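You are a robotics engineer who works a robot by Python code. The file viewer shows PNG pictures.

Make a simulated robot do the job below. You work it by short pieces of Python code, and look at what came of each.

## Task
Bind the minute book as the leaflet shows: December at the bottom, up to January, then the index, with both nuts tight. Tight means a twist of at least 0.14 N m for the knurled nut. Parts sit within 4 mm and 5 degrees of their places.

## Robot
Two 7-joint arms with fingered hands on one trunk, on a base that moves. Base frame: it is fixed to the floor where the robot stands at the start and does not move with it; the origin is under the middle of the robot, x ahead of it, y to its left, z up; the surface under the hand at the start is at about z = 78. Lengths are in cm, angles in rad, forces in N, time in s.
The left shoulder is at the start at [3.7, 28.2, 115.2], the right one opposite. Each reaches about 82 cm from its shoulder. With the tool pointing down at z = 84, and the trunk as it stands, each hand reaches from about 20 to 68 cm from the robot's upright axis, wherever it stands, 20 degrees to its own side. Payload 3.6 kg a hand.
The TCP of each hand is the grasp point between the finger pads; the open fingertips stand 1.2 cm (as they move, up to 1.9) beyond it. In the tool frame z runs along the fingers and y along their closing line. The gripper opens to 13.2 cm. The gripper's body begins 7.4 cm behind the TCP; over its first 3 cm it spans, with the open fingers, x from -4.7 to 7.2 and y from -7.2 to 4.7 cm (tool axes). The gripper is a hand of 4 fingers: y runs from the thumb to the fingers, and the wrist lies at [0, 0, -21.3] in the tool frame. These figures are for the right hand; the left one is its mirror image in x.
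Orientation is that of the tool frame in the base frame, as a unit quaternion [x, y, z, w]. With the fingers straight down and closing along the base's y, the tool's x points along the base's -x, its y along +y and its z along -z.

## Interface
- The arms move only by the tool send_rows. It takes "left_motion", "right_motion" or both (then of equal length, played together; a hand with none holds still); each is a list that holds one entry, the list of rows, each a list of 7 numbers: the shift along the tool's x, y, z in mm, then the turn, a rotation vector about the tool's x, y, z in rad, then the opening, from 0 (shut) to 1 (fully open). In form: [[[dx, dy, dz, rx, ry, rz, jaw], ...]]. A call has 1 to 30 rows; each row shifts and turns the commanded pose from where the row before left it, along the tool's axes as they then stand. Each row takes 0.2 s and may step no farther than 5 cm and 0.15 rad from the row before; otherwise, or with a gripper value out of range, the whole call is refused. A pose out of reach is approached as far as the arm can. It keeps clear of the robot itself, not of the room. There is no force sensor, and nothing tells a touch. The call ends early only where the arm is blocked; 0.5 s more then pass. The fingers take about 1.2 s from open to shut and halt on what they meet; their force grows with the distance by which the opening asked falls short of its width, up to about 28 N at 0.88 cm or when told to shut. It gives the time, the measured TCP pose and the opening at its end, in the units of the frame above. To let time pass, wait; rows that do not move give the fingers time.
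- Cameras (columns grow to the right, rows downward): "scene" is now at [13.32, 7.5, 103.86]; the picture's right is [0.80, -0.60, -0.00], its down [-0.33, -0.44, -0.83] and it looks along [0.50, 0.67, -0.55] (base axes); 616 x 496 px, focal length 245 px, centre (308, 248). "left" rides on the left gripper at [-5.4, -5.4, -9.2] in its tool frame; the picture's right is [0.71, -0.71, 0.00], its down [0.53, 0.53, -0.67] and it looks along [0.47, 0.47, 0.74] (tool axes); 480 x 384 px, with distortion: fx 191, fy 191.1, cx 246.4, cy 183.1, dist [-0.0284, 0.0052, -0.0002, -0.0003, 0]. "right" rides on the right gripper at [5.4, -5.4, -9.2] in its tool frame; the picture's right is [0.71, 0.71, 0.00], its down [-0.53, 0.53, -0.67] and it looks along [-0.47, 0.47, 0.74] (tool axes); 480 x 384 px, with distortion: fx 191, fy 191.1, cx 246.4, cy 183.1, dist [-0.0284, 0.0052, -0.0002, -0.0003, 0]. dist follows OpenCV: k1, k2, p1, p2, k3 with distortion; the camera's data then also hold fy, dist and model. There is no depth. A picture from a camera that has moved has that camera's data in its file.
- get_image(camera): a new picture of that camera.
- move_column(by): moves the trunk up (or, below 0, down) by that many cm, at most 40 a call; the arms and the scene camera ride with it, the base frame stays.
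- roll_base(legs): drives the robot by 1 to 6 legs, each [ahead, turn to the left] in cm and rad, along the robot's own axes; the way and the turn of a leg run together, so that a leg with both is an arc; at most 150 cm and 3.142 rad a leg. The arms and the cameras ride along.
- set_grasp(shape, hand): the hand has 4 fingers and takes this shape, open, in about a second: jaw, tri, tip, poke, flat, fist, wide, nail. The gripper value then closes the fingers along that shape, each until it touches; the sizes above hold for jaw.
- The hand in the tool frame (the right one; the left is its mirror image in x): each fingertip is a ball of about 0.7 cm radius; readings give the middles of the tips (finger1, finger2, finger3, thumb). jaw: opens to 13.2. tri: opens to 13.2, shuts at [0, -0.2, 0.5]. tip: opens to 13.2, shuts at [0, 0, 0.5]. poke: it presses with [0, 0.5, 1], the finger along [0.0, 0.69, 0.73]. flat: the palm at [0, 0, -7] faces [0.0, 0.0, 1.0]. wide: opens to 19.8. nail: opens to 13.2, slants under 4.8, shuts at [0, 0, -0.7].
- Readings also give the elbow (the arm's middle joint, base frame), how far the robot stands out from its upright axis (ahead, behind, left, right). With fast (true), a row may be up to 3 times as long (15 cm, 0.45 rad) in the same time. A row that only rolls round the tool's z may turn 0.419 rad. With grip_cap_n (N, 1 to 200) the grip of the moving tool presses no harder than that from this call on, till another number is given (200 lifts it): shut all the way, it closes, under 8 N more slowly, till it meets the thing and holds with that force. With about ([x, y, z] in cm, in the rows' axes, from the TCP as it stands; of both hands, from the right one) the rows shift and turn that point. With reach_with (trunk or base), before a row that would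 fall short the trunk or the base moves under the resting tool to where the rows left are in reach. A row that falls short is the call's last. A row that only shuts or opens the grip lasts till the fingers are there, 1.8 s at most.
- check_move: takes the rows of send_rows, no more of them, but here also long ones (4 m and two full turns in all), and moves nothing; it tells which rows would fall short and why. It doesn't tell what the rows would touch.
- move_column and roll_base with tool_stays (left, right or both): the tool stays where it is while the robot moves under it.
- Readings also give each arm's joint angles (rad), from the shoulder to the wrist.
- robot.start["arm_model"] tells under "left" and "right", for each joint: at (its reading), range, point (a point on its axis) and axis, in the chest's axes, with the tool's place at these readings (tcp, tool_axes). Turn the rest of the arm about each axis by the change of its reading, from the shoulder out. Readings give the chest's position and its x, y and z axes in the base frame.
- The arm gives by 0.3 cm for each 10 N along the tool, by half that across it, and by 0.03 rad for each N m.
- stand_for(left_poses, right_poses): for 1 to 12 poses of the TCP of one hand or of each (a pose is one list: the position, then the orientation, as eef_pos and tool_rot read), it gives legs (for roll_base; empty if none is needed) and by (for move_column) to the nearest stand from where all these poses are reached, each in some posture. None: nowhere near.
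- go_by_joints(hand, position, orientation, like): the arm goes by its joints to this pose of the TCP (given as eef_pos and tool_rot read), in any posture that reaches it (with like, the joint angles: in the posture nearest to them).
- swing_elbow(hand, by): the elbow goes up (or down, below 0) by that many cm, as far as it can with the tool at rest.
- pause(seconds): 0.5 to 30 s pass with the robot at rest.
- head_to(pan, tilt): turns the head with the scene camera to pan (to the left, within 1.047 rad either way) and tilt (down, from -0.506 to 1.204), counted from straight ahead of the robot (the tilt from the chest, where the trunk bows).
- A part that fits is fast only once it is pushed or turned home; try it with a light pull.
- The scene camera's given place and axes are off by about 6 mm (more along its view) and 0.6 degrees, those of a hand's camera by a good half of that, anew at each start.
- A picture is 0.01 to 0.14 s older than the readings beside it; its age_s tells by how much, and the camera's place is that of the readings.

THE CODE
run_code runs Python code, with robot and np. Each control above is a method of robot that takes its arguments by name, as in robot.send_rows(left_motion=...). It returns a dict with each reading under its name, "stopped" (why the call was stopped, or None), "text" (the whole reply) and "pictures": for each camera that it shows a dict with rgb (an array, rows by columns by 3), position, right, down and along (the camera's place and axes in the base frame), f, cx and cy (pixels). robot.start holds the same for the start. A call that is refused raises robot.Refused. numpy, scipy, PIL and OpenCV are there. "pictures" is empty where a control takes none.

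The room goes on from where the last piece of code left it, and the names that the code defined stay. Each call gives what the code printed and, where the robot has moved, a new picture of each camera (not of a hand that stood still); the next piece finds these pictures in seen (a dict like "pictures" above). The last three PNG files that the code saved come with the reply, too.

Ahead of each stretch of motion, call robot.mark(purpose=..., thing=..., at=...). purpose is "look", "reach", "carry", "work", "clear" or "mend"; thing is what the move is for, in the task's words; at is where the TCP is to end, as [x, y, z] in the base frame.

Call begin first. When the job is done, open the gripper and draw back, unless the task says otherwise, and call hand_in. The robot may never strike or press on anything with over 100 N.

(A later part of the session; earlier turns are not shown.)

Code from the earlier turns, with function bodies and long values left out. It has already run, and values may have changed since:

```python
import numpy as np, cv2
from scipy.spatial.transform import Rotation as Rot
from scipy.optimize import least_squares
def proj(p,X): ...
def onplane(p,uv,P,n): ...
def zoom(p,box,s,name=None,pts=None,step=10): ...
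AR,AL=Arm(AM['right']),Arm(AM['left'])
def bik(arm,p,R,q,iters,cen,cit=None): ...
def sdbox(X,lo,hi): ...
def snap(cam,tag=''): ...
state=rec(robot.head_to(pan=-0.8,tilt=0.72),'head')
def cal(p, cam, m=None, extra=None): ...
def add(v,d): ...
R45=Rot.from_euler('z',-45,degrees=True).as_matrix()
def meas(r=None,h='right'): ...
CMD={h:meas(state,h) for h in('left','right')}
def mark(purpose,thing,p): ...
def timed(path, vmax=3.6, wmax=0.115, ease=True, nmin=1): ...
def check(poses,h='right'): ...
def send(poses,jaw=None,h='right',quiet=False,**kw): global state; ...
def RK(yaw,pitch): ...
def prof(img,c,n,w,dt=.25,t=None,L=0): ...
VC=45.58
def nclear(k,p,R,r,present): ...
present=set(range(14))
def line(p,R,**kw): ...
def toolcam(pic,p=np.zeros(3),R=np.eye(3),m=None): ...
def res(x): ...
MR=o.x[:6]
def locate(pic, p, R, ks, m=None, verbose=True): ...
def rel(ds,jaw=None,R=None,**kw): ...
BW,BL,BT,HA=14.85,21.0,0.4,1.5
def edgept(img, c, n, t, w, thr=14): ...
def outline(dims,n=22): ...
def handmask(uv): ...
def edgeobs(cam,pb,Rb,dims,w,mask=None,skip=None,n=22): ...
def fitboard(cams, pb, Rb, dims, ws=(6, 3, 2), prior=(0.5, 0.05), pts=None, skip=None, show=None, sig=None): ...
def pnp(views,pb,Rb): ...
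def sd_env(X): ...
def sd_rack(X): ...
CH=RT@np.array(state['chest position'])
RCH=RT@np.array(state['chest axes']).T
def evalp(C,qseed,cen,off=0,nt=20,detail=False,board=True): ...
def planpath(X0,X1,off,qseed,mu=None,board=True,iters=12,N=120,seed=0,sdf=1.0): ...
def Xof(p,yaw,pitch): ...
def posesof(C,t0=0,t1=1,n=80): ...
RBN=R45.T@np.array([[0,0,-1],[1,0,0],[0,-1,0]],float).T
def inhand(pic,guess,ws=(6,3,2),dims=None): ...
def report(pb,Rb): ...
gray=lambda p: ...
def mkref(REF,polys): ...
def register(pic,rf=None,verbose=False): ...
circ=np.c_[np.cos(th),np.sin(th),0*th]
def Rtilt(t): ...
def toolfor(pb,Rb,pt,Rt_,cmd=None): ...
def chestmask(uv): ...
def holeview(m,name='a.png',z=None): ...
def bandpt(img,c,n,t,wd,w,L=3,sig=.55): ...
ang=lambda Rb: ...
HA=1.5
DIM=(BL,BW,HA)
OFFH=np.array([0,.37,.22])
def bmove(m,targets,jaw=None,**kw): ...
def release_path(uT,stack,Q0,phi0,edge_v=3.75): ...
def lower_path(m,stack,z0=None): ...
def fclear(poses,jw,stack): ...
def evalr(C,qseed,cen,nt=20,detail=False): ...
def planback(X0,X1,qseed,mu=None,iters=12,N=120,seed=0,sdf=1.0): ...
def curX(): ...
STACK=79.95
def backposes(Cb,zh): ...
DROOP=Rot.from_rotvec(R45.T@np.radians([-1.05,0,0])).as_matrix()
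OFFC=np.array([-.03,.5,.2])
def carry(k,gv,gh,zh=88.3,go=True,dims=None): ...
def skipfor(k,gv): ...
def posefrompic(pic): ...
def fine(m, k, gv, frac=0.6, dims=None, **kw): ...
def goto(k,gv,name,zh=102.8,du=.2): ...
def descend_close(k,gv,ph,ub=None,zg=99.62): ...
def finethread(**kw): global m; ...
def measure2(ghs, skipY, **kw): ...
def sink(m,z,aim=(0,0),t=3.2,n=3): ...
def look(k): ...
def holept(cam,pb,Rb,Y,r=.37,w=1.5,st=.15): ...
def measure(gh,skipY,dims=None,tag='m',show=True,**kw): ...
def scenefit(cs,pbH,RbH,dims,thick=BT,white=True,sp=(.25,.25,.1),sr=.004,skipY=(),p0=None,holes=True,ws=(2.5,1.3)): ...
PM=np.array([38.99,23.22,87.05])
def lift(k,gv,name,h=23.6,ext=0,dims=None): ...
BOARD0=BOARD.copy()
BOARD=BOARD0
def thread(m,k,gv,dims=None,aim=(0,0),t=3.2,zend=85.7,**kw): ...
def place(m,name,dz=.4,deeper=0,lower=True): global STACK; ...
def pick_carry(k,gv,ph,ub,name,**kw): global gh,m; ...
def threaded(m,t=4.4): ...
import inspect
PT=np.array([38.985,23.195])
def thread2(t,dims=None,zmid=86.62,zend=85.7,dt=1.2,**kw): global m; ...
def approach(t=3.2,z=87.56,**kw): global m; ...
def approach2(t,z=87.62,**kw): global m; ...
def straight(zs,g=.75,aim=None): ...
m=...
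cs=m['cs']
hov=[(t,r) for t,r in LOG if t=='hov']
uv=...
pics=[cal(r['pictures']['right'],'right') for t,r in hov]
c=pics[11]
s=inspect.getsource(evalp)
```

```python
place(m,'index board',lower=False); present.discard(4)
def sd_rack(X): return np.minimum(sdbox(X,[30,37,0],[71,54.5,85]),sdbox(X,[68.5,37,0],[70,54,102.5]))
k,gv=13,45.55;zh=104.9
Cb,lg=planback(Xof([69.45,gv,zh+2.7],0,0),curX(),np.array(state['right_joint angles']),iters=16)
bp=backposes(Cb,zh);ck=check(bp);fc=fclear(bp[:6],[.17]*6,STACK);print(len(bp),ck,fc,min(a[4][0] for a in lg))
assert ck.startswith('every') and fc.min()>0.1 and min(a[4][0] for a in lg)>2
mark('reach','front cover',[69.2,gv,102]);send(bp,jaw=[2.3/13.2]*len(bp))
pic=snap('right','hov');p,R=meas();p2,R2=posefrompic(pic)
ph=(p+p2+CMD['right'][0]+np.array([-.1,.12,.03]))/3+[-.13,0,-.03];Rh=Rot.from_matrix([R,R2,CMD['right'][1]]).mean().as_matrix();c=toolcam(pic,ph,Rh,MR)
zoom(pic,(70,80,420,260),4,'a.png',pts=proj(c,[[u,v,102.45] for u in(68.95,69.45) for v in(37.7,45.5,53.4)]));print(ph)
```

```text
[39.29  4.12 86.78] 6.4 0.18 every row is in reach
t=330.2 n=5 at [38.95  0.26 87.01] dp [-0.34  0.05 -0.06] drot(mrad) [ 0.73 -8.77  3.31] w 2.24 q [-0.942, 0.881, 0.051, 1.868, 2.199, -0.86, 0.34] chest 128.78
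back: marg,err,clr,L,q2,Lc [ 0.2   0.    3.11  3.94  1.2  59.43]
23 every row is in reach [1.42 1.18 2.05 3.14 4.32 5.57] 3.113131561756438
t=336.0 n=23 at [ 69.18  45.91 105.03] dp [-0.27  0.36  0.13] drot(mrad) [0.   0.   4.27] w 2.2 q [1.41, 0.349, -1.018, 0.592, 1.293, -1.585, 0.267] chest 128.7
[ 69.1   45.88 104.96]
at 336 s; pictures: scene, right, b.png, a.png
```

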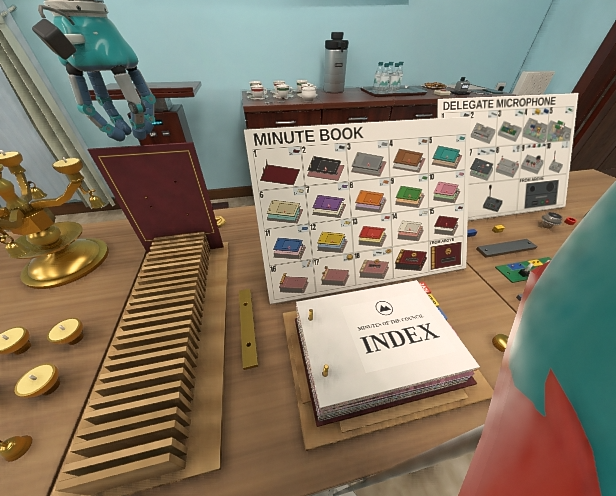

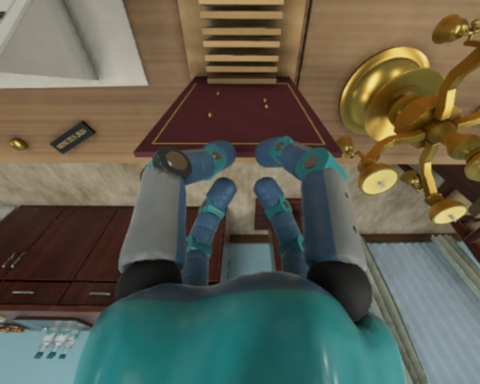

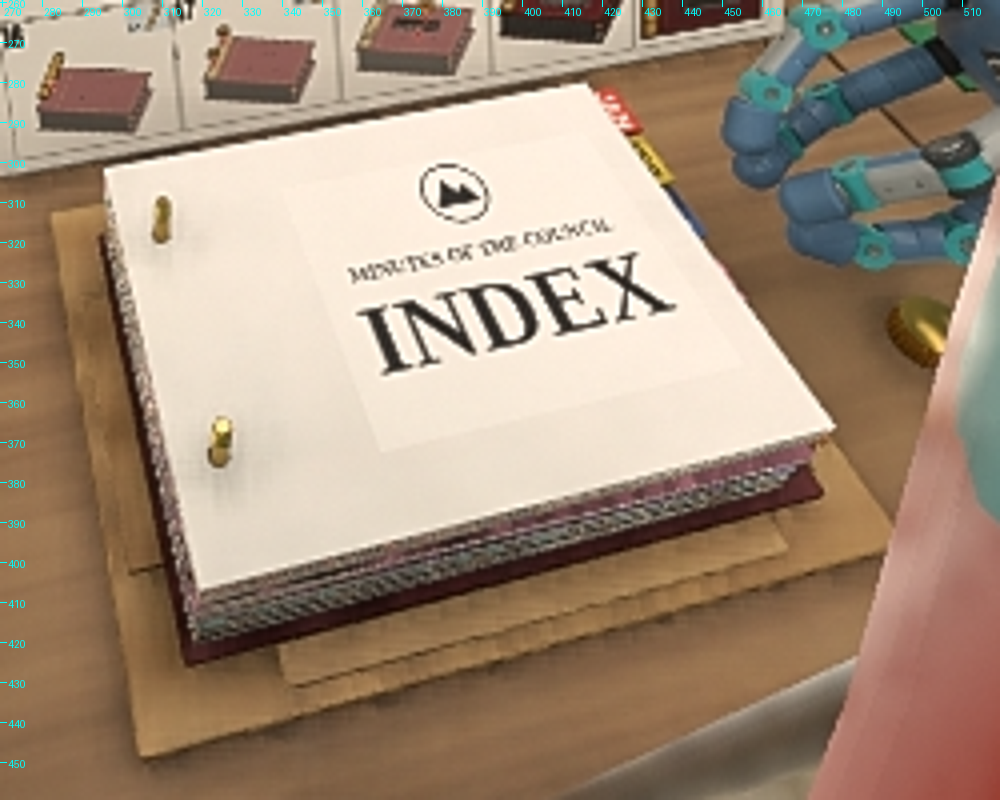

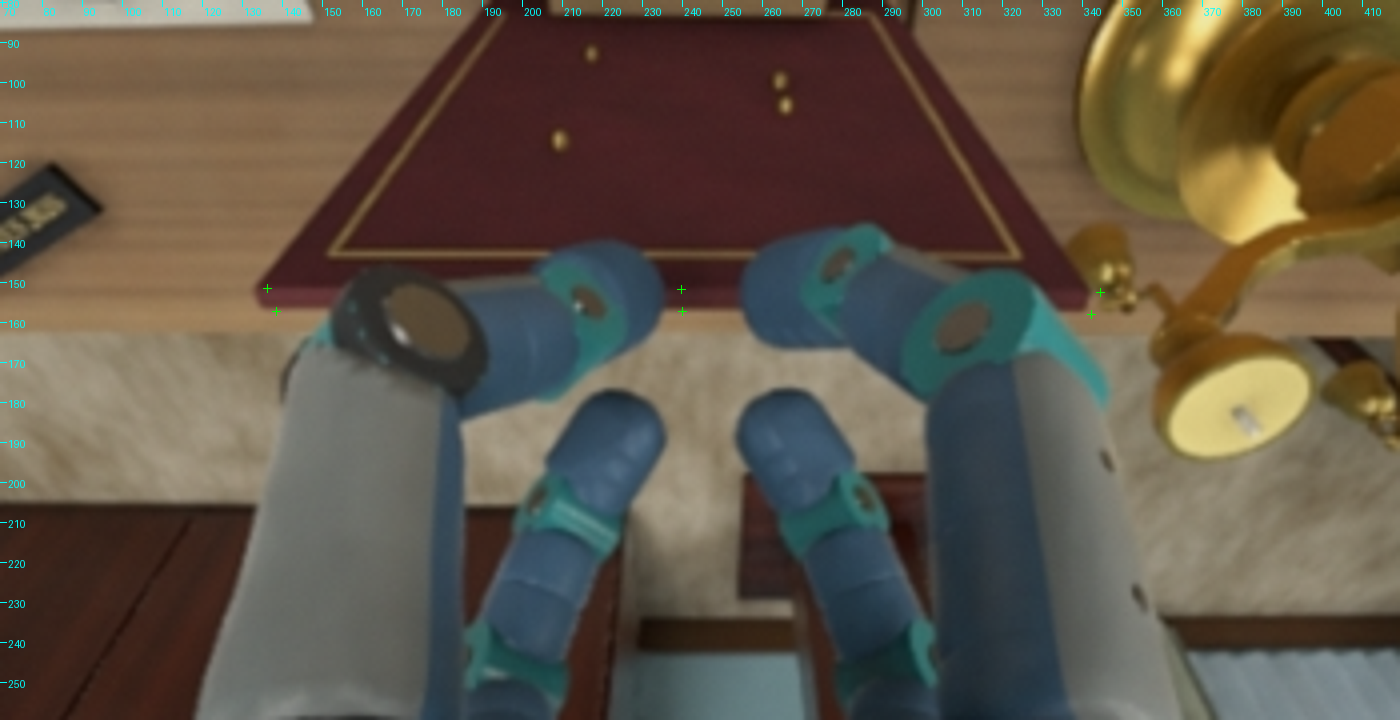

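```python
CD=(23.35,15.68,1.8)
descend_close(13,45.33,ph,69.18,zg=101.9)
assert 0.3<state['right_width']<0.95
mark('carry','front cover',[39,2,88])
p0,R0=CMD['right'];send([(p0+[0,0,d],R0) for d in(.6,2.2,4.6,6.6,7.6)])
pic=snap('right','lift');pbh,Rbh,info,obs=inhand(pic,(R45.T@[-.5,-.75,21.0],Rot.from_rotvec(R45.T@np.radians([1.8,-1.2,1.3])).as_matrix()@RBN),ws=(8,4,2),dims=CD)
def report(pb,Rb,dims=None):
    d=dims or DIM;print('holes in hand',R45@pb,'edge',R45@(pb+Rb@[d[0]-d[2],0,0]),'tilt deg',np.degrees(R45@Rot.from_matrix(Rb@RBN.T).as_rotvec()))
report(pbh,Rbh,CD);print(info,state['right_fingertips']);gh=(pbh,Rbh)
zoom(pic,(40,40,440,240),3.5,'a.png',pts=obs[0][1],step=20)
zoom(pic,(190,62,300,112),12,'b.png',pts=proj(toolcam(pic),[pbh+Rbh@[0,Y,0] for Y in(-4,4)]))
```

```text
t=338.4 n=6 at [ 69.36  45.63 101.83] dp [-0.11  0.49 -0.04] drot(mrad) [1.07 1.69 1.88] w 0.56 q [1.36, 0.339, -1.021, 0.588, 1.271, -1.538, 0.258] chest 128.69
[[0.83, 0.03, 0.54], [-0.04, 0.91, 0.51], [-0.86, 0.01, 0.51], [0.01, -0.81, 0.44]]
t=339.8 n=5 at [ 69.32  45.43 109.67] dp [-0.15  0.29  0.2 ] drot(mrad) [1.07 1.69 1.88] w 0.56 q [1.452, 0.403, -0.969, 0.67, 1.292, -1.679, 0.297] chest 128.7
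holes in hand [-0.6  -0.7  21.13] edge [-1.11  0.64 -0.37] tilt deg [ 3.57  1.39 -0.81]
[[(22, -0.01), (1, -0.01), (22, -0.01), (16, -0.11)]] [[0.83, 0.03, 0.54], [0.06, 0.97, 0.45], [-0.86, 0.01, 0.51], [0.08, -0.63, 0.44]]
at 340 s; pictures: scene, right, a.png, b.png
```

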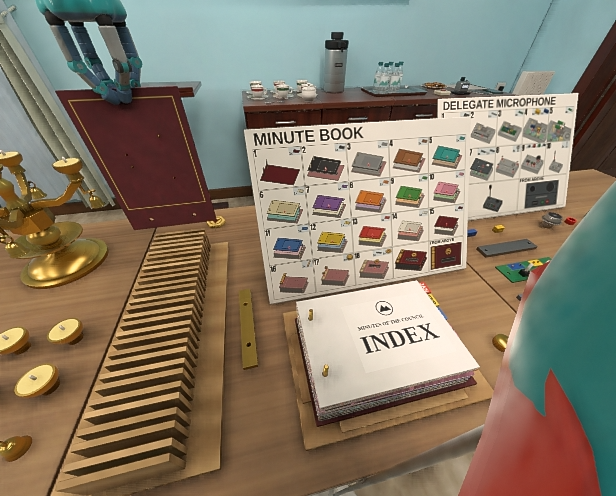

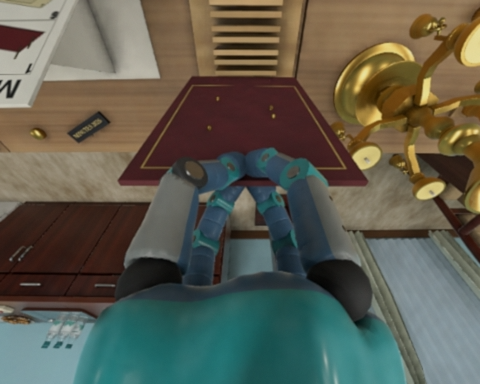

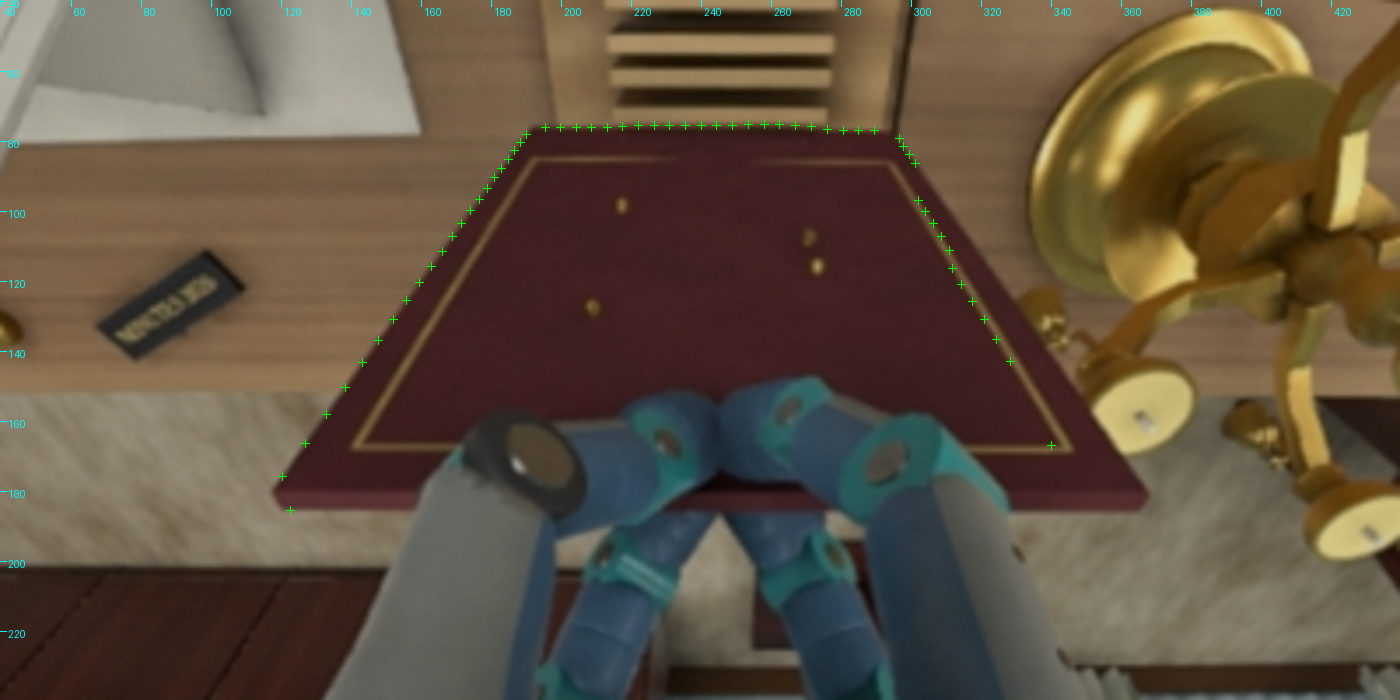

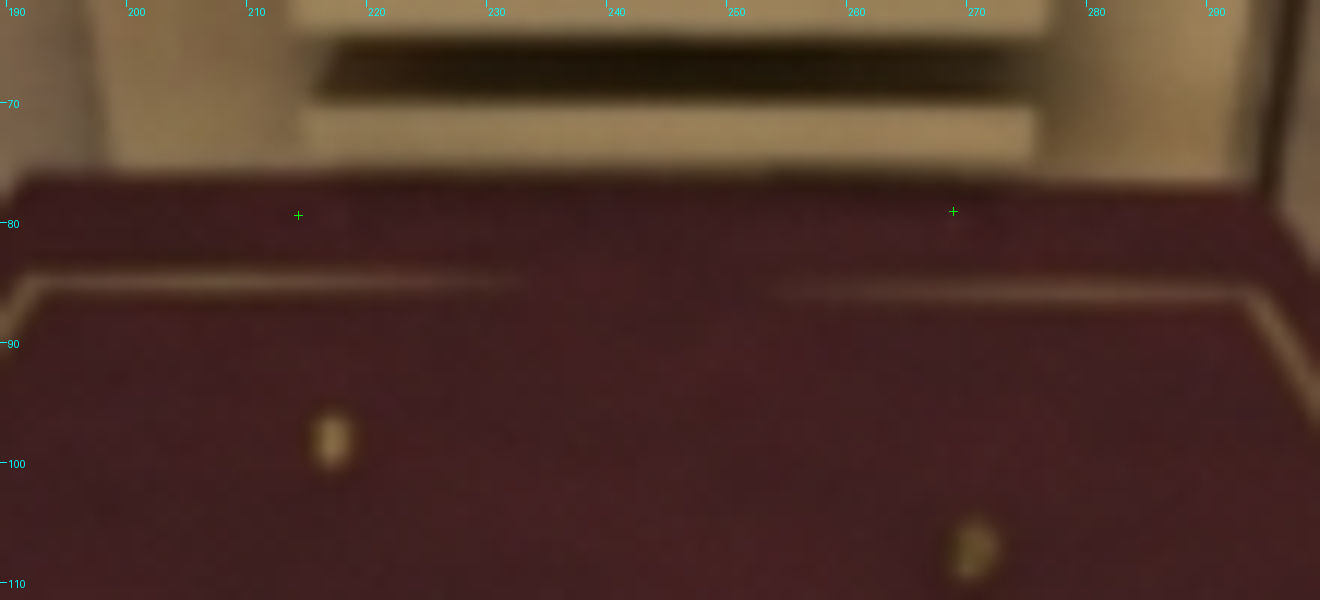

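```python
ct=toolcam(pic)
def corners(d):L,W,a=d;return np.array([[-a,-W/2,0],[-a,W/2,0],[L-a,-W/2,0],[L-a,W/2,0]])
uv=np.array([[191,76.3],[295.6,77.2],[117.4,180],[368,180.5]])
print(proj(ct,pbh+corners(CD)@Rbh.T))
f=lambda x:(proj(ct,pbh+x[:3]+corners(CD)@(Rot.from_rotvec(x[3:]).as_matrix()@Rbh).T)-uv).ravel()
o=least_squares(f,np.zeros(6));print(o.fun);g0=(pbh+o.x[:3],Rot.from_rotvec(o.x[3:]).as_matrix()@Rbh);report(*g0,CD)
pbh,Rbh,info,obs=inhand(pic,g0,ws=(2.5,2),dims=CD);report(pbh,Rbh,CD);print(info)
zoom(pic,(100,60,390,200),5,'a.png',pts=obs[0][1],step=20)
sn=snap('scene','cov');cs=register(sn);p,R=meas()
zoom(cs,(110,190,230,240),10,'b.png',pts=proj(cs,p+np.array([pbh+Rbh@x for x in [[0,-4,0],[0,4,0]]+list(corners(CD))])@R.T))
```

```text
[[191.32  75.89]
 [293.52  75.23]
 [113.49 185.2 ]
 [347.14 187.24]]
[ 0.83 -0.24 -0.77 -0.01 -0.1   0.13  0.08 -0.02]
holes in hand [-0.3 -0.7 20.8] edge [-0.03 -0.21 -0.74] tilt deg [ 1.3  -0.71  0.62]
holes in hand [-0.46 -0.78 20.97] edge [-0.16 -0.2  -0.57] tilt deg [ 1.55 -0.78 -0.2 ]
[[(22, -0.17), (4, -0.13), (22, 0.07), (22, 0.04)]]
at 340 s; pictures: a.png, b.png
```

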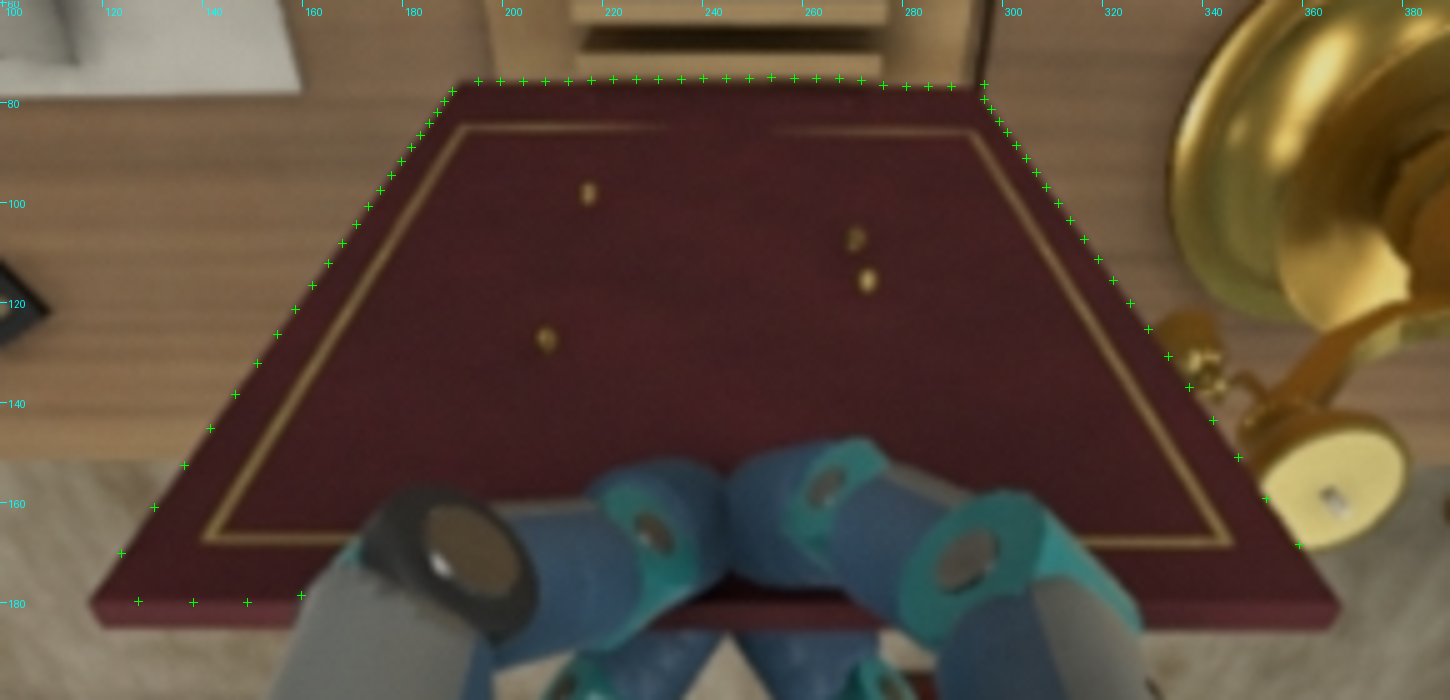

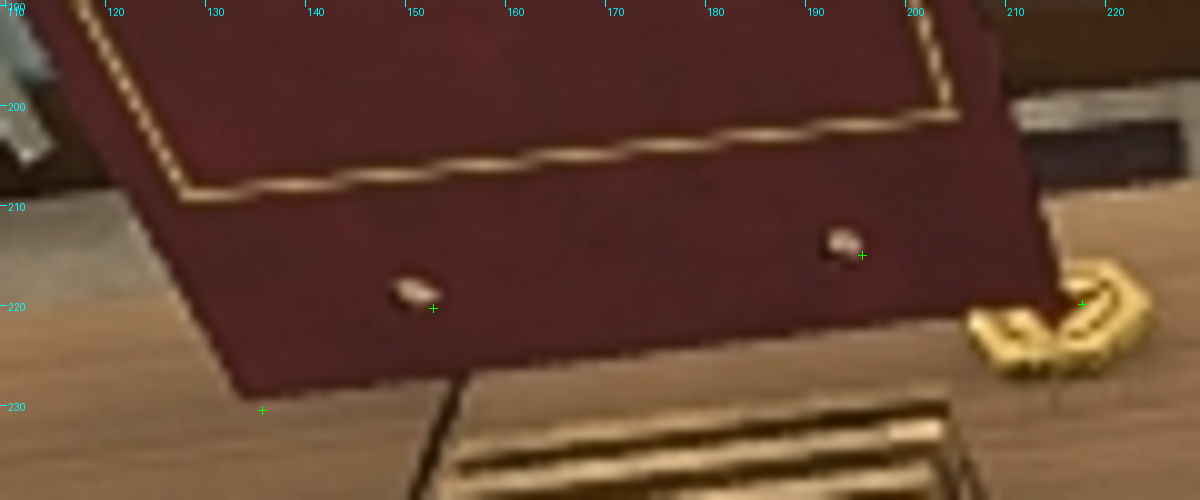

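```python
gh=(pbh,Rbh)
def sd_rack(X): return sdbox(X,[30,37,0],[71,54.5,84.5])
BOARD=BOARD0*[1.06,1,1.12]
exec(inspect.getsource(evalp).replace('((24,12) if board else ())','()'))
DR2=DROOP@Rot.from_rotvec(Rot.from_matrix(DROOP).as_rotvec()*.6).as_matrix()
pbh_,Rbh_=DR2@gh[0],DR2@gh[1]
Rt_=Rtilt(4)@Rbh_.T;pt=np.r_[PM[:2],89.6]-Rt_@pbh_-OFFC;print(pt)
res_={}
for sd_ in(0,1):
    mu=np.array([[58,44,134,-5,10],[48,22,132,-50,55],[42,-15,112,-88,85]],float).ravel() if sd_ else None
    C,lg=planpath(Xof(CMD['right'][0],0,0),Xof(pt+[0,0,3],-90,88),0,np.array(state['right_joint angles']),iters=22,mu=mu,seed=sd_);res_[sd_]=(C,lg)
    for X,q,Pw,e,cl,p in lg[::2]:print(X[0].round(0),p[0].round(0),q[0],Pw[0,3].round(0),cl.round(1))
```

```text
[39.19  1.77 90.65]
marg,err,clr,L,q2,Lc [ 0.25  0.    3.54  4.39  1.1  62.48]
[ 69.  45. 131.   0.   0.] [ 69.  45. 109.] [ 1.46  0.41 -0.99  0.67  1.31 -1.68  0.3 ] [ 54.  21. 128.] [4.2]
[ 70.  42. 131. -16.   7.] [ 68.  43. 109.] [ 1.39  0.51 -0.93  0.82  1.39 -1.74  0.61] [ 55.  18. 127.] [4.]
[ 72.  38. 130. -23.  17.] [ 66.  41. 109.] [ 1.28  0.61 -0.84  0.97  1.53 -1.76  0.79] [ 56.  14. 125.] [4.3]
[ 72.  33. 127. -27.  30.] [ 62.  37. 109.] [ 1.11  0.73 -0.74  1.19  1.72 -1.74  0.92] [ 57.   8. 122.] [5.6]
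[ 70.  25. 124. -32.  43.] [ 58.  33. 108.] [ 0.87  0.87 -0.61  1.46  1.91 -1.66  1.01] [ 55.   1. 118.] [4.3]
[ 67.  16. 118. -38.  56.] [ 53.  27. 107.] [ 0.53  1.01 -0.46  1.71  2.09 -1.49  1.02] [ 51.  -8. 115.] [4.3]
[ 62.   7. 112. -48.  67.] [ 49.  21. 104.] [ 0.1   1.1  -0.27  1.89  2.24 -1.31  0.89] [ 44. -16. 114.] [3.5]
[ 55.  -3. 106. -61.  76.] [ 45.  15. 101.] [-0.36  1.05 -0.06  1.94  2.36 -1.22  0.65] [ 35. -22. 113.] [4.8]
[ 48. -12. 100. -75.  83.] [43.  8. 97.] [-0.66  0.88  0.08  1.85  2.44 -1.26  0.41] [ 25. -24. 113.] [6.2]
[ 42. -18.  96. -86.  87.] [41.  3. 94.] [-0.81  0.72  0.15  1.72  2.49 -1.35  0.24] [ 19. -23. 112.] [4.2]
[ 39. -20.  90. -90.  83.] [39.  2. 88.] [-0.76  0.63  0.11  1.53  2.4  -1.37  0.13] [ 18. -21. 110.] [15.1]
marg,err,clr,L,q2,Lc [ 0.24  0.    3.57  4.41  1.12 62.11]
[ 69.  45. 131.   0.   0.] [ 69.  45. 109.] [ 1.46  0.41 -0.99  0.67  1.31 -1.68  0.3 ] [ 54.  21. 128.] [4.2]
[ 70.  43. 130. -11.   8.] [ 68.  43. 109.] [ 1.4   0.49 -0.93  0.79  1.4  -1.74  0.52] [ 55.  19. 127.] [3.9]
[ 71.  38. 129. -20.  19.] [ 64.  40. 108.] [ 1.24  0.63 -0.83  1.06  1.56 -1.77  0.78] [ 56.  13. 124.] [3.8]
[ 70.  31. 126. -28.  32.] [ 60.  36. 108.] [ 1.02  0.78 -0.71  1.35  1.74 -1.71  0.98] [ 56.   5. 121.] [4.7]
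[ 68.  22. 122. -36.  45.] [ 56.  31. 107.] [ 0.74  0.94 -0.58  1.61  1.93 -1.56  1.07] [ 54.  -3. 117.] [4.2]
[ 65.  13. 117. -43.  57.] [ 52.  25. 105.] [ 0.39  1.07 -0.41  1.81  2.09 -1.4   1.03] [ 49. -11. 115.] [4.5]
[ 60.   4. 111. -52.  68.] [ 48.  20. 103.] [-0.02  1.12 -0.21  1.92  2.25 -1.27  0.86] [ 42. -18. 114.] [3.6]
[ 55.  -4. 106. -61.  76.] [ 45.  14. 101.] [-0.4   1.06 -0.03  1.94  2.36 -1.24  0.63] [ 34. -23. 114.] [4.3]
[ 49. -12. 101. -71.  82.] [42.  8. 98.] [-0.66  0.91  0.08  1.87  2.43 -1.29  0.42] [ 26. -24. 113.] [4.3]
[ 42. -17.  96. -83.  87.] [40.  4. 95.] [-0.8   0.74  0.14  1.75  2.48 -1.35  0.25] [ 19. -23. 113.] [4.6]
[ 39. -20.  90. -90.  83.] [39.  2. 88.] [-0.76  0.63  0.11  1.53  2.4  -1.36  0.12] [ 18. -21. 110.] [15.1]
at 340 s; pictures: none, as the robot has not moved
```

```python
C,lg=res_[1]
ps=posesof(C);pe,Re=ps[-1];rv=Rot.from_matrix(Re.T@Rt_).as_rotvec();n=len(ps);out=[]
for i,(p,R) in enumerate(ps):
    f=max(0,(i/(n-1)-.85)/.15)**2*.3;out.append((p+(pt-pe)*f,R@Rot.from_rotvec(rv*f).as_matrix()))
out+=[(pe+(pt-pe)*f,Re@Rot.from_rotvec(rv*f).as_matrix()) for f in np.linspace(.35,1,8)];out[0]=CMD['right']
pp=timed(out,3.6,.115);ck=check(pp);print(len(pp),ck)
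assert ck.startswith('every')
send(pp)
pic=snap('right','cov');sn=snap('scene','cov');cs=register(sn);p,R=meas()
zoom(pic,(100,60,390,200),5,'a.png',pts=proj(toolcam(pic),pbh_+corners(CD)@Rbh_.T),step=20)
zoom(cs,(275,240,525,420),5,'b.png',pts=proj(cs,p+OFFH+np.array([pbh_+Rbh_@x for x in [[0,-4,0],[0,4,0]]+list(corners(CD))])@R.T))
```

```text
23 every row is in reach
t=344.8 n=23 at [38.9   2.1  90.65] dp [-0.29  0.33 -0.  ] drot(mrad) [ 1.34 -1.03  5.7 ] w 0.5 q [-0.785, 0.562, 0.199, 1.602, 2.372, -1.421, 0.201] chest 128.82
at 345 s; pictures: scene, right, a.png, b.png
```

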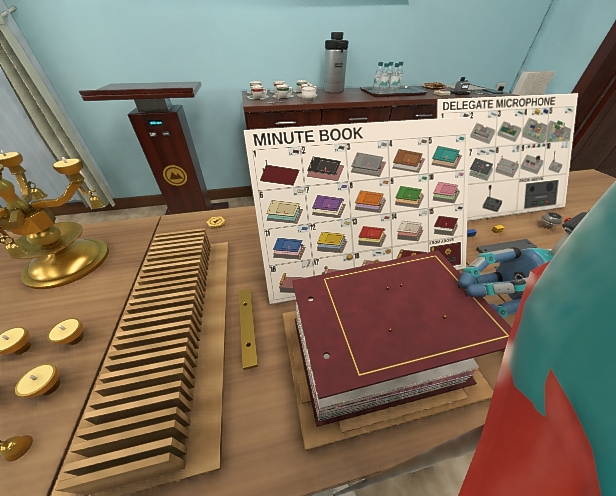

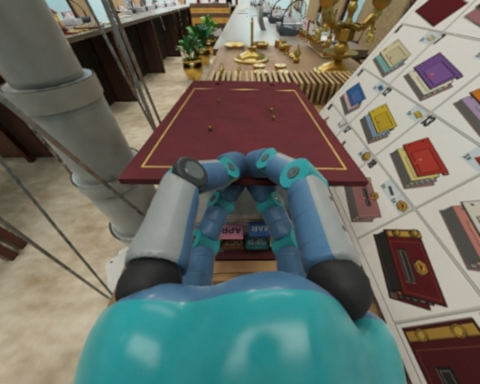

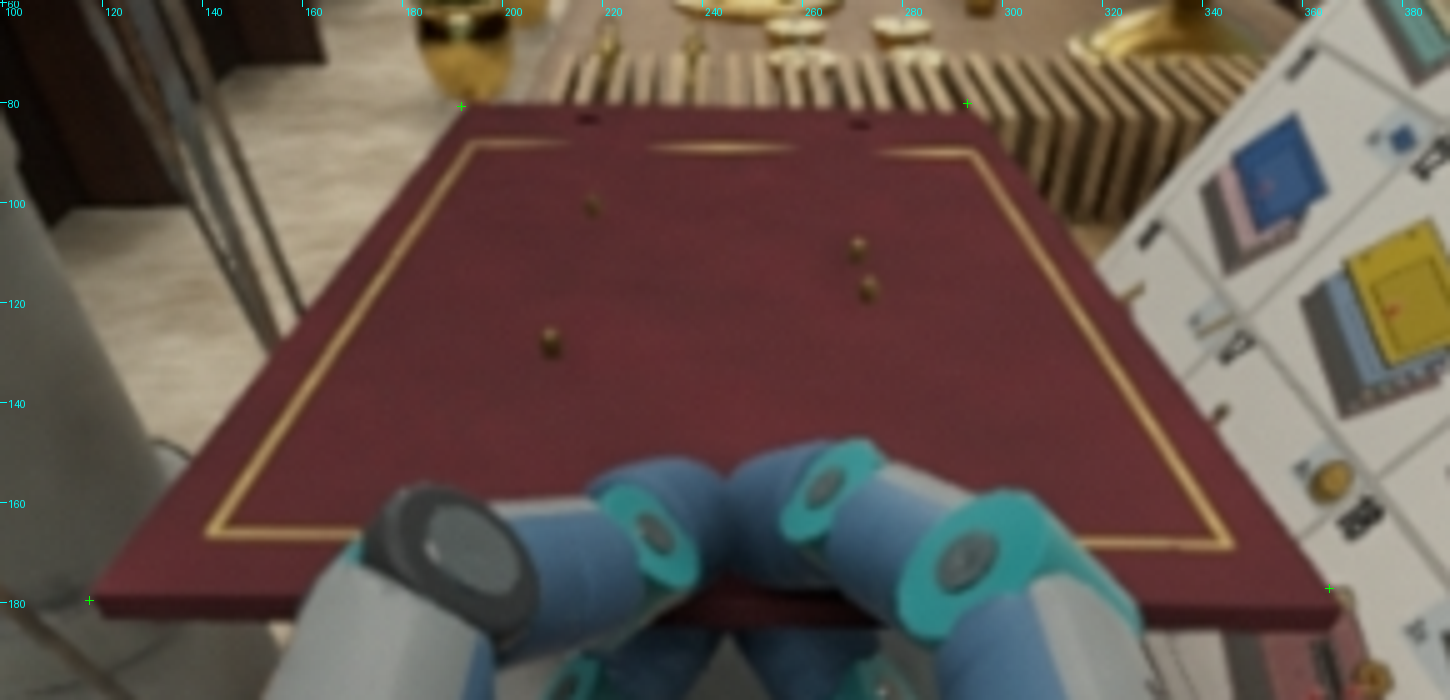

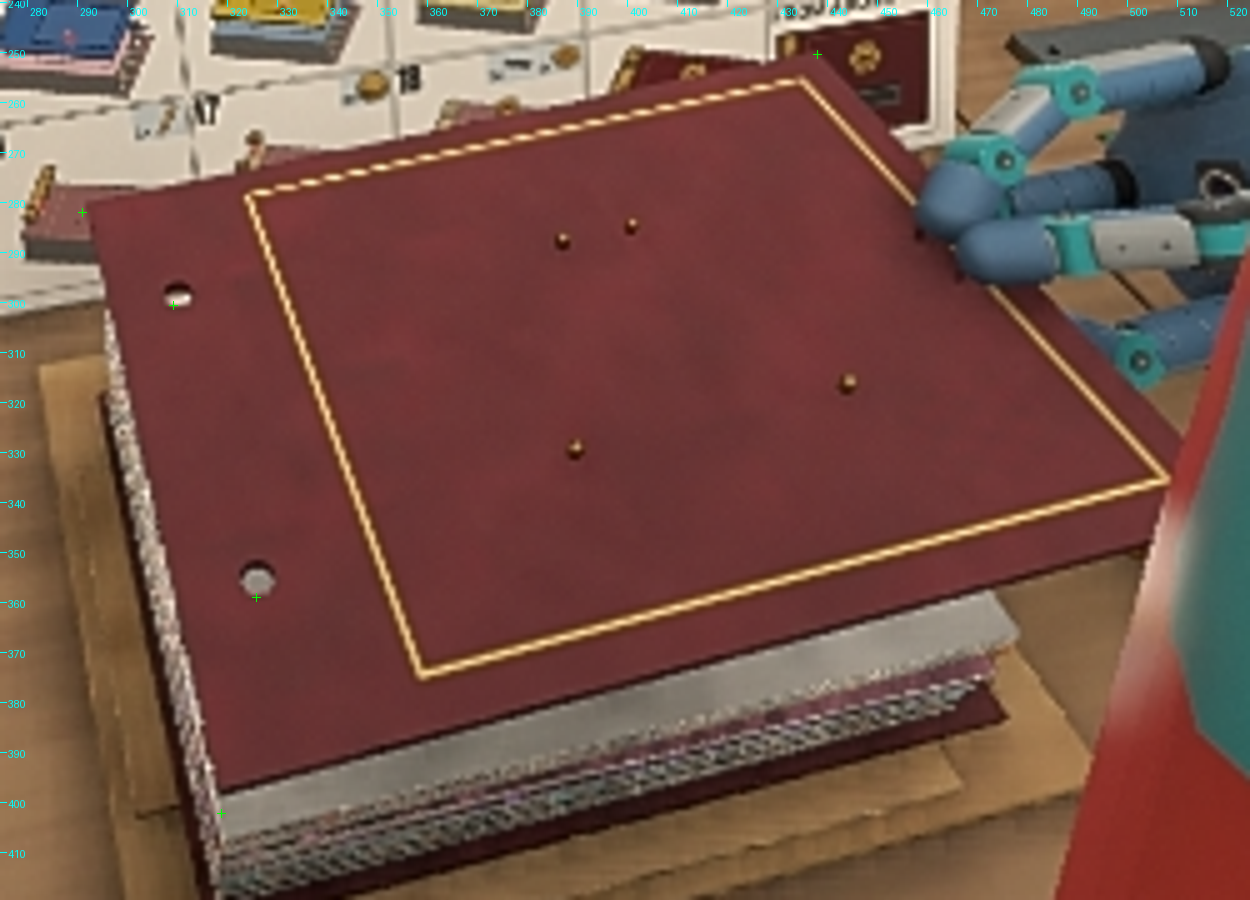

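```python
def ridge(img,c,n,t,w=2.5,L=2):
    s,g=prof(img,c,n,w+2.5,t=t,L=L);y=g[:,1]*1.0+.3*g[:,0];ok=np.abs(s)<=w;i=np.where(ok)[0][y[ok].argmax()]
    lo=max(y[max(i-10,0)],y[min(i+10,len(y)-1)])
    if y[i]-lo<35 or g[i,2]>g[i,1] or g[i,0]<g[i,1]:return None
    th_=lo+.35*(y[i]-lo);a=i;b=i
    while a>0 and y[a-1]>th_:a-=1
    while b<len(y)-1 and y[b+1]>th_:b+=1
    ww=y[a:b+1]-th_;return (s[a:b+1]*ww).sum()/ww.sum()
def goldseg(G):
    g0,g1,gw=G[:3];return [((g0,-gw),(g0,gw)),((g1,-gw),(g1,gw)),((g0,-gw),(g1,-gw)),((g0,gw),(g1,gw))]
def goldobs(cam,pb,Rb,G,w,mask=None,n=24):
    img=cam['rgb'].astype(float);o=[];H,W=img.shape[:2]
    for j,(A,Bq) in enumerate(goldseg(G)):
        A,Bq=np.r_[A,0],np.r_[Bq,0]
        for f in np.linspace(.06,.94,n):
            X=A+(Bq-A)*f;c=proj(cam,pb+Rb@X)
            if not(6<c[0]<W-6 and 6<c[1]<H-6) or (mask and mask(c)):continue
            t=proj(cam,pb+Rb@(X+.01*(Bq-A)))-c;t/=np.linalg.norm(t);nn=np.array([-t[1],t[0]]);e=ridge(img,c,nn,t,w)
            if e is not None:o.append((j,f,*(c+nn*e),*nn))
    return np.array(o)
def goldres(cam,pb,Rb,G,o):
    S=np.array(goldseg(G));j=o[:,0].astype(int);X=np.c_[S[j,0]+(S[j,1]-S[j,0])*o[:,1:2],0*j]
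    return ((proj(cam,pb+X@Rb.T)-o[:,2:4])*o[:,4:6]).sum(1)
ct=toolcam(pic);G=np.array([2.8,20.4,6.72])
gc=lambda G:np.array([[G[0],-G[2],0],[G[0],G[2],0],[G[1],-G[2],0],[G[1],G[2],0]])
pS,RS,r=pnp([(cs,np.vstack([gc(G),[[0,-4,0],[0,4,0]]]),[[358.8,374.8],[324.2,278.6],[508.2,335.2],[434.7,255.4],[325.6,355.1],[309.9,298.3]])],p+R@pbh_+OFFH,R@Rbh_);print(pS,ang(RS),r)
pH,RH,r=pnp([(ct,gc(G),[[194,88.2],[294,90],[141.5,166],[345.5,168.3]])],pbh_,Rbh_);report(pH,RH,CD);print(r)
smask=lambda c:c[0]>503
for it in range(3):
    oS=goldobs(cs,pS,RS,G,2.5,smask);oH=goldobs(ct,pH,RH,G,2.5,handmask)
    eH=edgeobs(ct,pH,RH,CD,2.5,handmask);hS=[holept(cs,pS,RS,Y,r=.38)[0] for Y in(-4,4)]
    def f(x,parts=False):
        p1=pS+x[:3];R1=Rot.from_rotvec(x[3:6]).as_matrix()@RS;p2=pH+x[6:9];R2=Rot.from_rotvec(x[9:12]).as_matrix()@RH;g=G+x[12:15]
        a=[goldres(cs,p1,R1,g,oS)/.2,goldres(ct,p2,R2,g,oH)/.2,np.concatenate([proj(cs,p1+R1@[0,Y,0])-q for Y,q in zip((-4,4),hS)])/.15,(p1-(p+R@p2+OFFH))/[.15,.15,.1],Rot.from_matrix(R1@(R@R2).T).as_rotvec()/.006]
        return a if parts else np.concatenate(a)
    o=least_squares(f,np.zeros(15),loss='soft_l1');x=o.x;a=f(x,True)
    pS=pS+x[:3];RS=Rot.from_rotvec(x[3:6]).as_matrix()@RS;pH=pH+x[6:9];RH=Rot.from_rotvec(x[9:12]).as_matrix()@RH;G=G+x[12:15]
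print(G,pS,ang(RS),'hand',p+R@pH,ang(R@RH),[np.std(b).round(2) for b in a[:2]],a[2:],len(oS),len(oH));report(pH,RH,CD)
print('pins',[RS.T@(onplane(cs,q,pS+RS@[0,0,.12],RS[:,2])-pS) for q in([387,287.3],[400.8,284.6],[389.4,329.2],[444,315.8])])
print('corners',[RS.T@(onplane(cs,q,pS,RS[:,2])-pS) for q in([292,280],[318.6,398])],[RH.T@(onplane(ct,q,pH,RH[:,2])-pH) for q in([192.5,80.2],[294.5,82],[117.5,178.3],[367.6,181])])
zoom(cs,(285,270,365,405),8,'b.png',pts=proj(cs,np.vstack([pS+(circ*.38+[0,s*4,0])@RS.T for s in(1,-1)])))
zoom(pic,(170,70,320,140),9,'a.png',pts=proj(ct,np.vstack([pH+(circ[::2]*.38+[0,s*4,0])@RH.T for s in(1,-1)])))
```

```text
[38.85 23.38 89.94] [-3.44  0.57  0.08] [ 0.3 -0.3 -0.1  0.3 -0.3 -0.2  0.8  0.3 -0.   0.5 -0.6 -0.3]
holes in hand [-0.2  -0.24 20.74] edge [ 0.   -0.42 -0.81] tilt deg [-0.48 -0.54  1.06]
[ 0.4 -0.1 -0.3  0.  -0.1  0.1  0.1 -0. ]
[ 2.73 20.3   6.82] [38.99 23.28 89.74] [-3.88  0.95 -0.16] hand [38.9  22.88 89.47] [-3.98  1.28 -0.04] [np.float64(0.16), np.float64(0.32)] [array([-0.17, -1.77, -0.27, -2.05]), array([0.64, 0.19, 0.5 ]), array([ 0.29, -0.95, -0.32])] 90 59
holes in hand [-0.17 -0.2  20.82] edge [ 0.   -0.27 -0.73] tilt deg [-0.2  -0.46  1.17]
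pins [array([10.54,  2.9 ,  0.12]), array([12.54,  2.85,  0.12]), array([ 8.01, -2.93,  0.12]), array([15.08, -2.92,  0.12])]
corners [array([-1.82,  7.82, -0.  ]), array([-1.83, -7.94, -0.  ])] [array([-1.31, -7.86,  0.  ]), array([-1.6 ,  7.72,  0.  ]), array([21.58, -7.81, -0.  ]), array([21.55,  7.76, -0.  ])]
at 345 s; pictures: b.png, a.png
```

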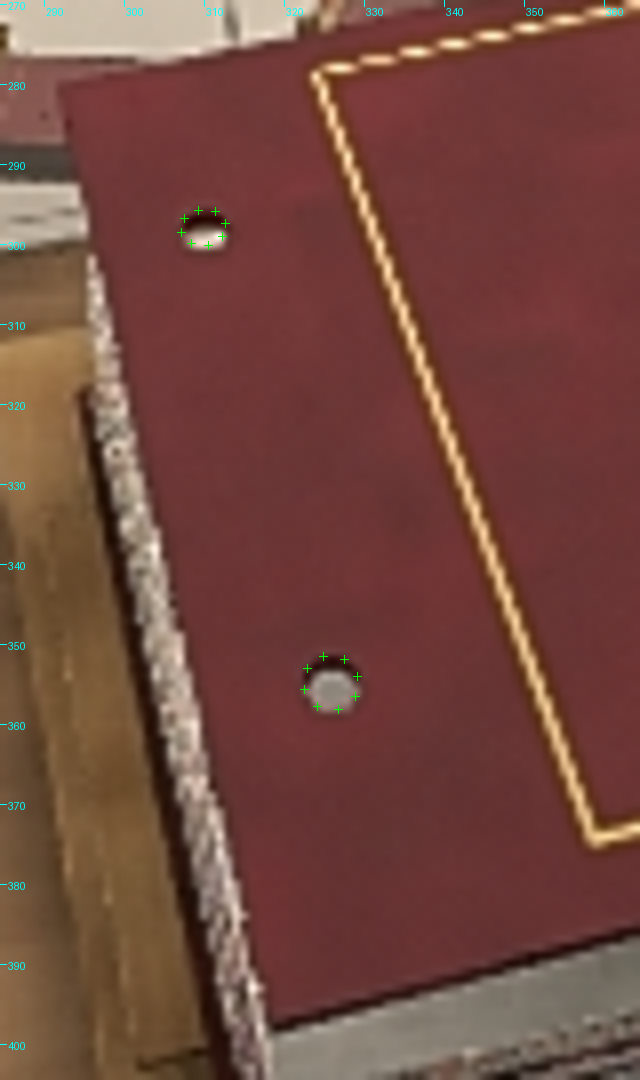

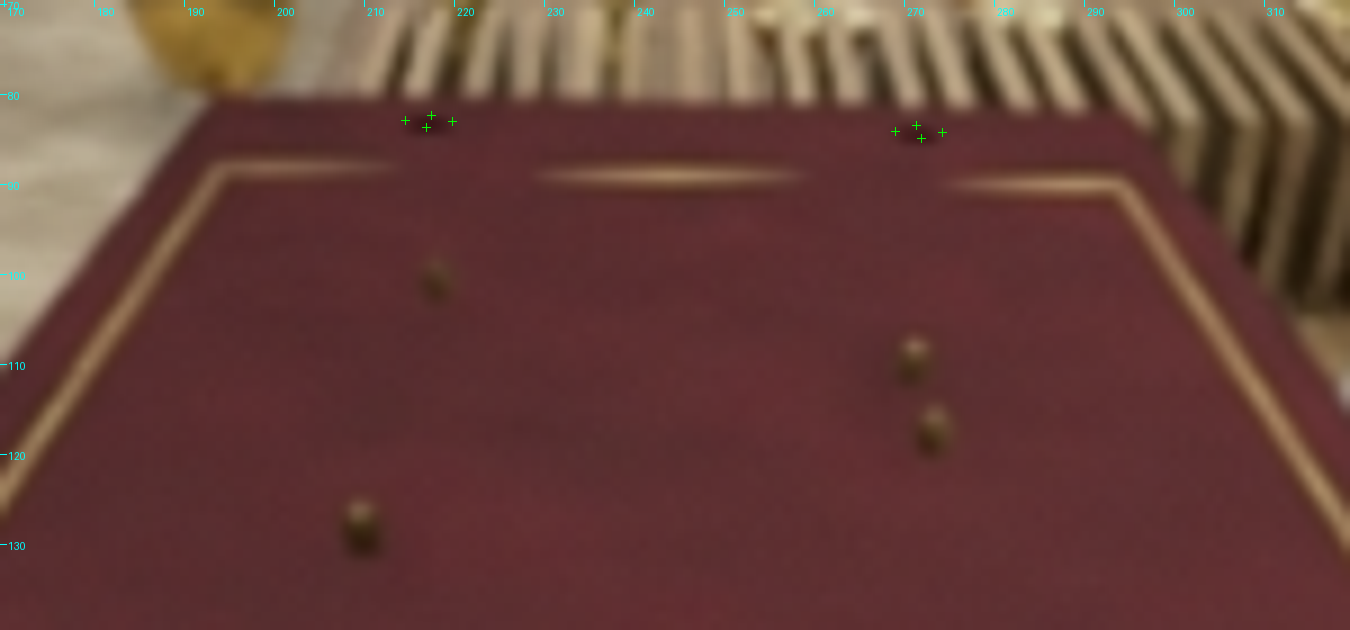

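```python
GC=G.copy()
def measureC(gh,show=True):
    pic=snap('right','mc');sn=snap('scene','mc');cs=register(sn);ct=toolcam(pic);p,R=meas();best_=None
    for a in(0,2,-2,4):
        U=Rot.from_rotvec(R45.T@np.radians([a,0,0])).as_matrix();pH,RH=U@gh[0],U@gh[1]
        for w in(4,2.5):
            oH=goldobs(ct,pH,RH,GC,w,handmask);eH=edgeobs(ct,pH,RH,CD,2.5,handmask,skip=lambda X:X[0]>-1.7)
            def f(x):
                p2=pH+x[:3];R2=Rot.from_rotvec(x[3:]).as_matrix()@RH
                return np.r_[goldres(ct,p2,R2,GC,oH)/.25,((proj(ct,p2+eH[0]@R2.T)-eH[1])*eH[2]).sum(1)/.5 if len(eH[0]) else [],x[:3]/.5,x[3:]/.1]
            o=least_squares(f,np.zeros(6),loss='soft_l1');pH=pH+o.x[:3];RH=Rot.from_rotvec(o.x[3:]).as_matrix()@RH
        s=(np.abs(o.fun[:-6])<1.5).sum()
        if best_ is None or s>best_[0]:best_=(s,pH,RH)
    s,pH,RH=best_;pb,Rb=p+R@pH,R@RH;pS,RS=pb+OFFH,Rb
    for w in(4,2):
        oS=goldobs(cs,pS,RS,GC,w,smask)
        def f(x):
            p1=pS+x[:3];R1=Rot.from_rotvec(x[3:]).as_matrix()@RS
            return np.r_[goldres(cs,p1,R1,GC,oS)/.2,(p1-pb-OFFH)/[.2,.2,.1],Rot.from_matrix(R1@Rb.T).as_rotvec()/.006]
        o=least_squares(f,np.zeros(6),loss='soft_l1');pS=pS+o.x[:3];RS=Rot.from_rotvec(o.x[3:]).as_matrix()@RS
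    pS=pS+[-.02,0,0]
    if show:report(pH,RH,CD);print(' hand',pb,ang(Rb),s,' scene',pS,ang(RS),len(oS),np.std(o.fun[:-6]).round(2),'err',pS[:2]-PT)
    return dict(gh=(pH,RH),pb=pS,Rb=RS,pbH=pb,RbH=Rb,cs=cs,pic=pic)
m=measureC((pH,RH));z0=m['pb'][2];t=6.2
res_=(meas()[0]+posefrompic(m['pic'])[0])/2-CMD['right'][0]-np.array([-.15,.25,-.03]);print(res_)
send([toolfor(m['pb'],m['Rb'],np.r_[PT+res_[:2]*.4,zz],Rtilt(tt)) for zz,tt in((z0-.3,5),(z0-.8,t),(88.4,t),(87.95,t),(87.78,t))])
m=measureC(m['gh']);holeview(m,'b.png')
```

```text
holes in hand [-0.19 -0.19 20.82] edge [-0.01 -0.28 -0.72] tilt deg [-0.24 -0.47  1.03]
 hand [38.88 22.89 89.46] [-4.03  1.14 -0.03] 79  scene [38.97 23.28 89.76] [-3.84  0.98 -0.18] 90 0.12 err [-0.01  0.09]
[-0.13  0.19  0.09]
t=346.2 n=5 at [38.96  2.1  89.6 ] dp [-0.26  0.29  0.04] drot(mrad) [ 2.97 -2.78  0.21] w 0.52 q [-0.777, 0.56, 0.194, 1.592, 2.337, -1.398, 0.183] chest 128.82
holes in hand [-0.18 -0.16 20.83] edge [-0.02 -0.28 -0.72] tilt deg [-0.32 -0.43  1.01]
 hand [39.01 22.83 87.57] [-6.37  0.04 -0.22] 70  scene [39.07 23.27 87.8 ] [-6.1   0.   -0.27] 91 0.13 err [0.09 0.08]
at 346 s; pictures: scene, right, b.png
```

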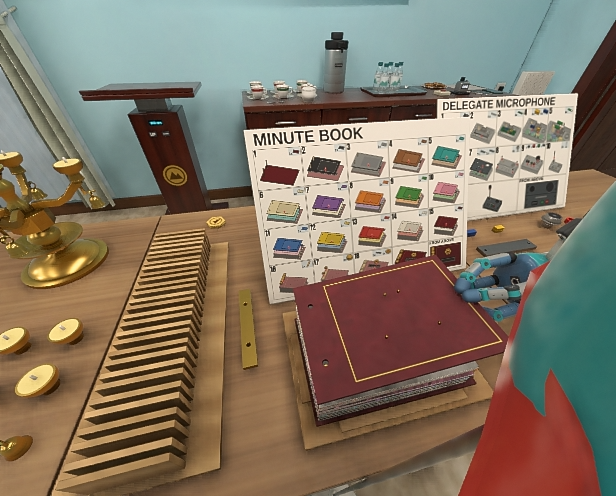

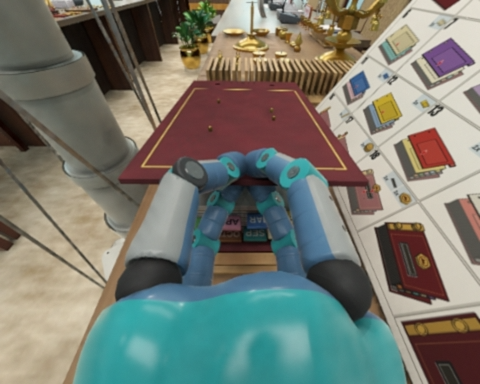

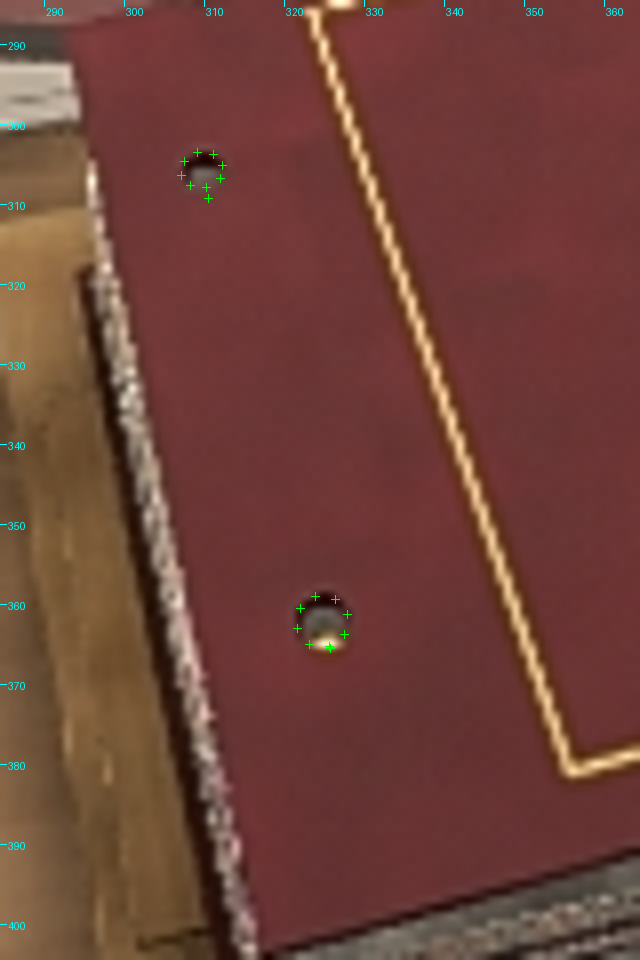

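```python
PC=np.array([38.99,23.22])
straight((87.62,87.35,87.0,86.72),aim=PC)
m=measureC(m['gh']);holeview(m,'b.png')
if m['pb'][2]<87.0:
    straight((min(m['pb'][2]-.05,86.62),86.35,86.0),g=.8,aim=PC)
    m=measureC(m['gh']);holeview(m,'c.png')
```

```text
t=347.5 n=4 at [38.94  2.15 88.61] dp [-0.21  0.38  0.13] drot(mrad) [ 5.21 -1.72  2.61] w 0.52 q [-0.757, 0.55, 0.183, 1.548, 2.327, -1.414, 0.159] chest 128.82
holes in hand [-0.15 -0.19 20.82] edge [-0.01 -0.28 -0.73] tilt deg [-0.23 -0.38  1.13]
 hand [38.97 22.88 86.65] [-6.15  0.21 -0.13] 71  scene [38.92 23.22 86.78] [-5.94  0.05 -0.29] 91 0.14 err [-0.07  0.02]
t=349.3 n=3 at [39.06  2.24 87.77] dp [-0.15  0.47  0.06] drot(mrad) [ 2.97 -2.78  0.21] w 0.45 q [-0.737, 0.545, 0.175, 1.513, 2.32, -1.421, 0.145] chest 128.82
holes in hand [-0.15 -0.13 20.83] edge [-0.02 -0.28 -0.72] tilt deg [-0.42 -0.34  1.02]
 hand [39.14 22.97 85.7 ] [-6.47  0.05 -0.31] 68  scene [39.06 23.26 85.88] [-6.18 -0.01 -0.34] 90 0.14 err [0.07 0.06]
at 349 s; pictures: scene, right, b.png, c.png
```

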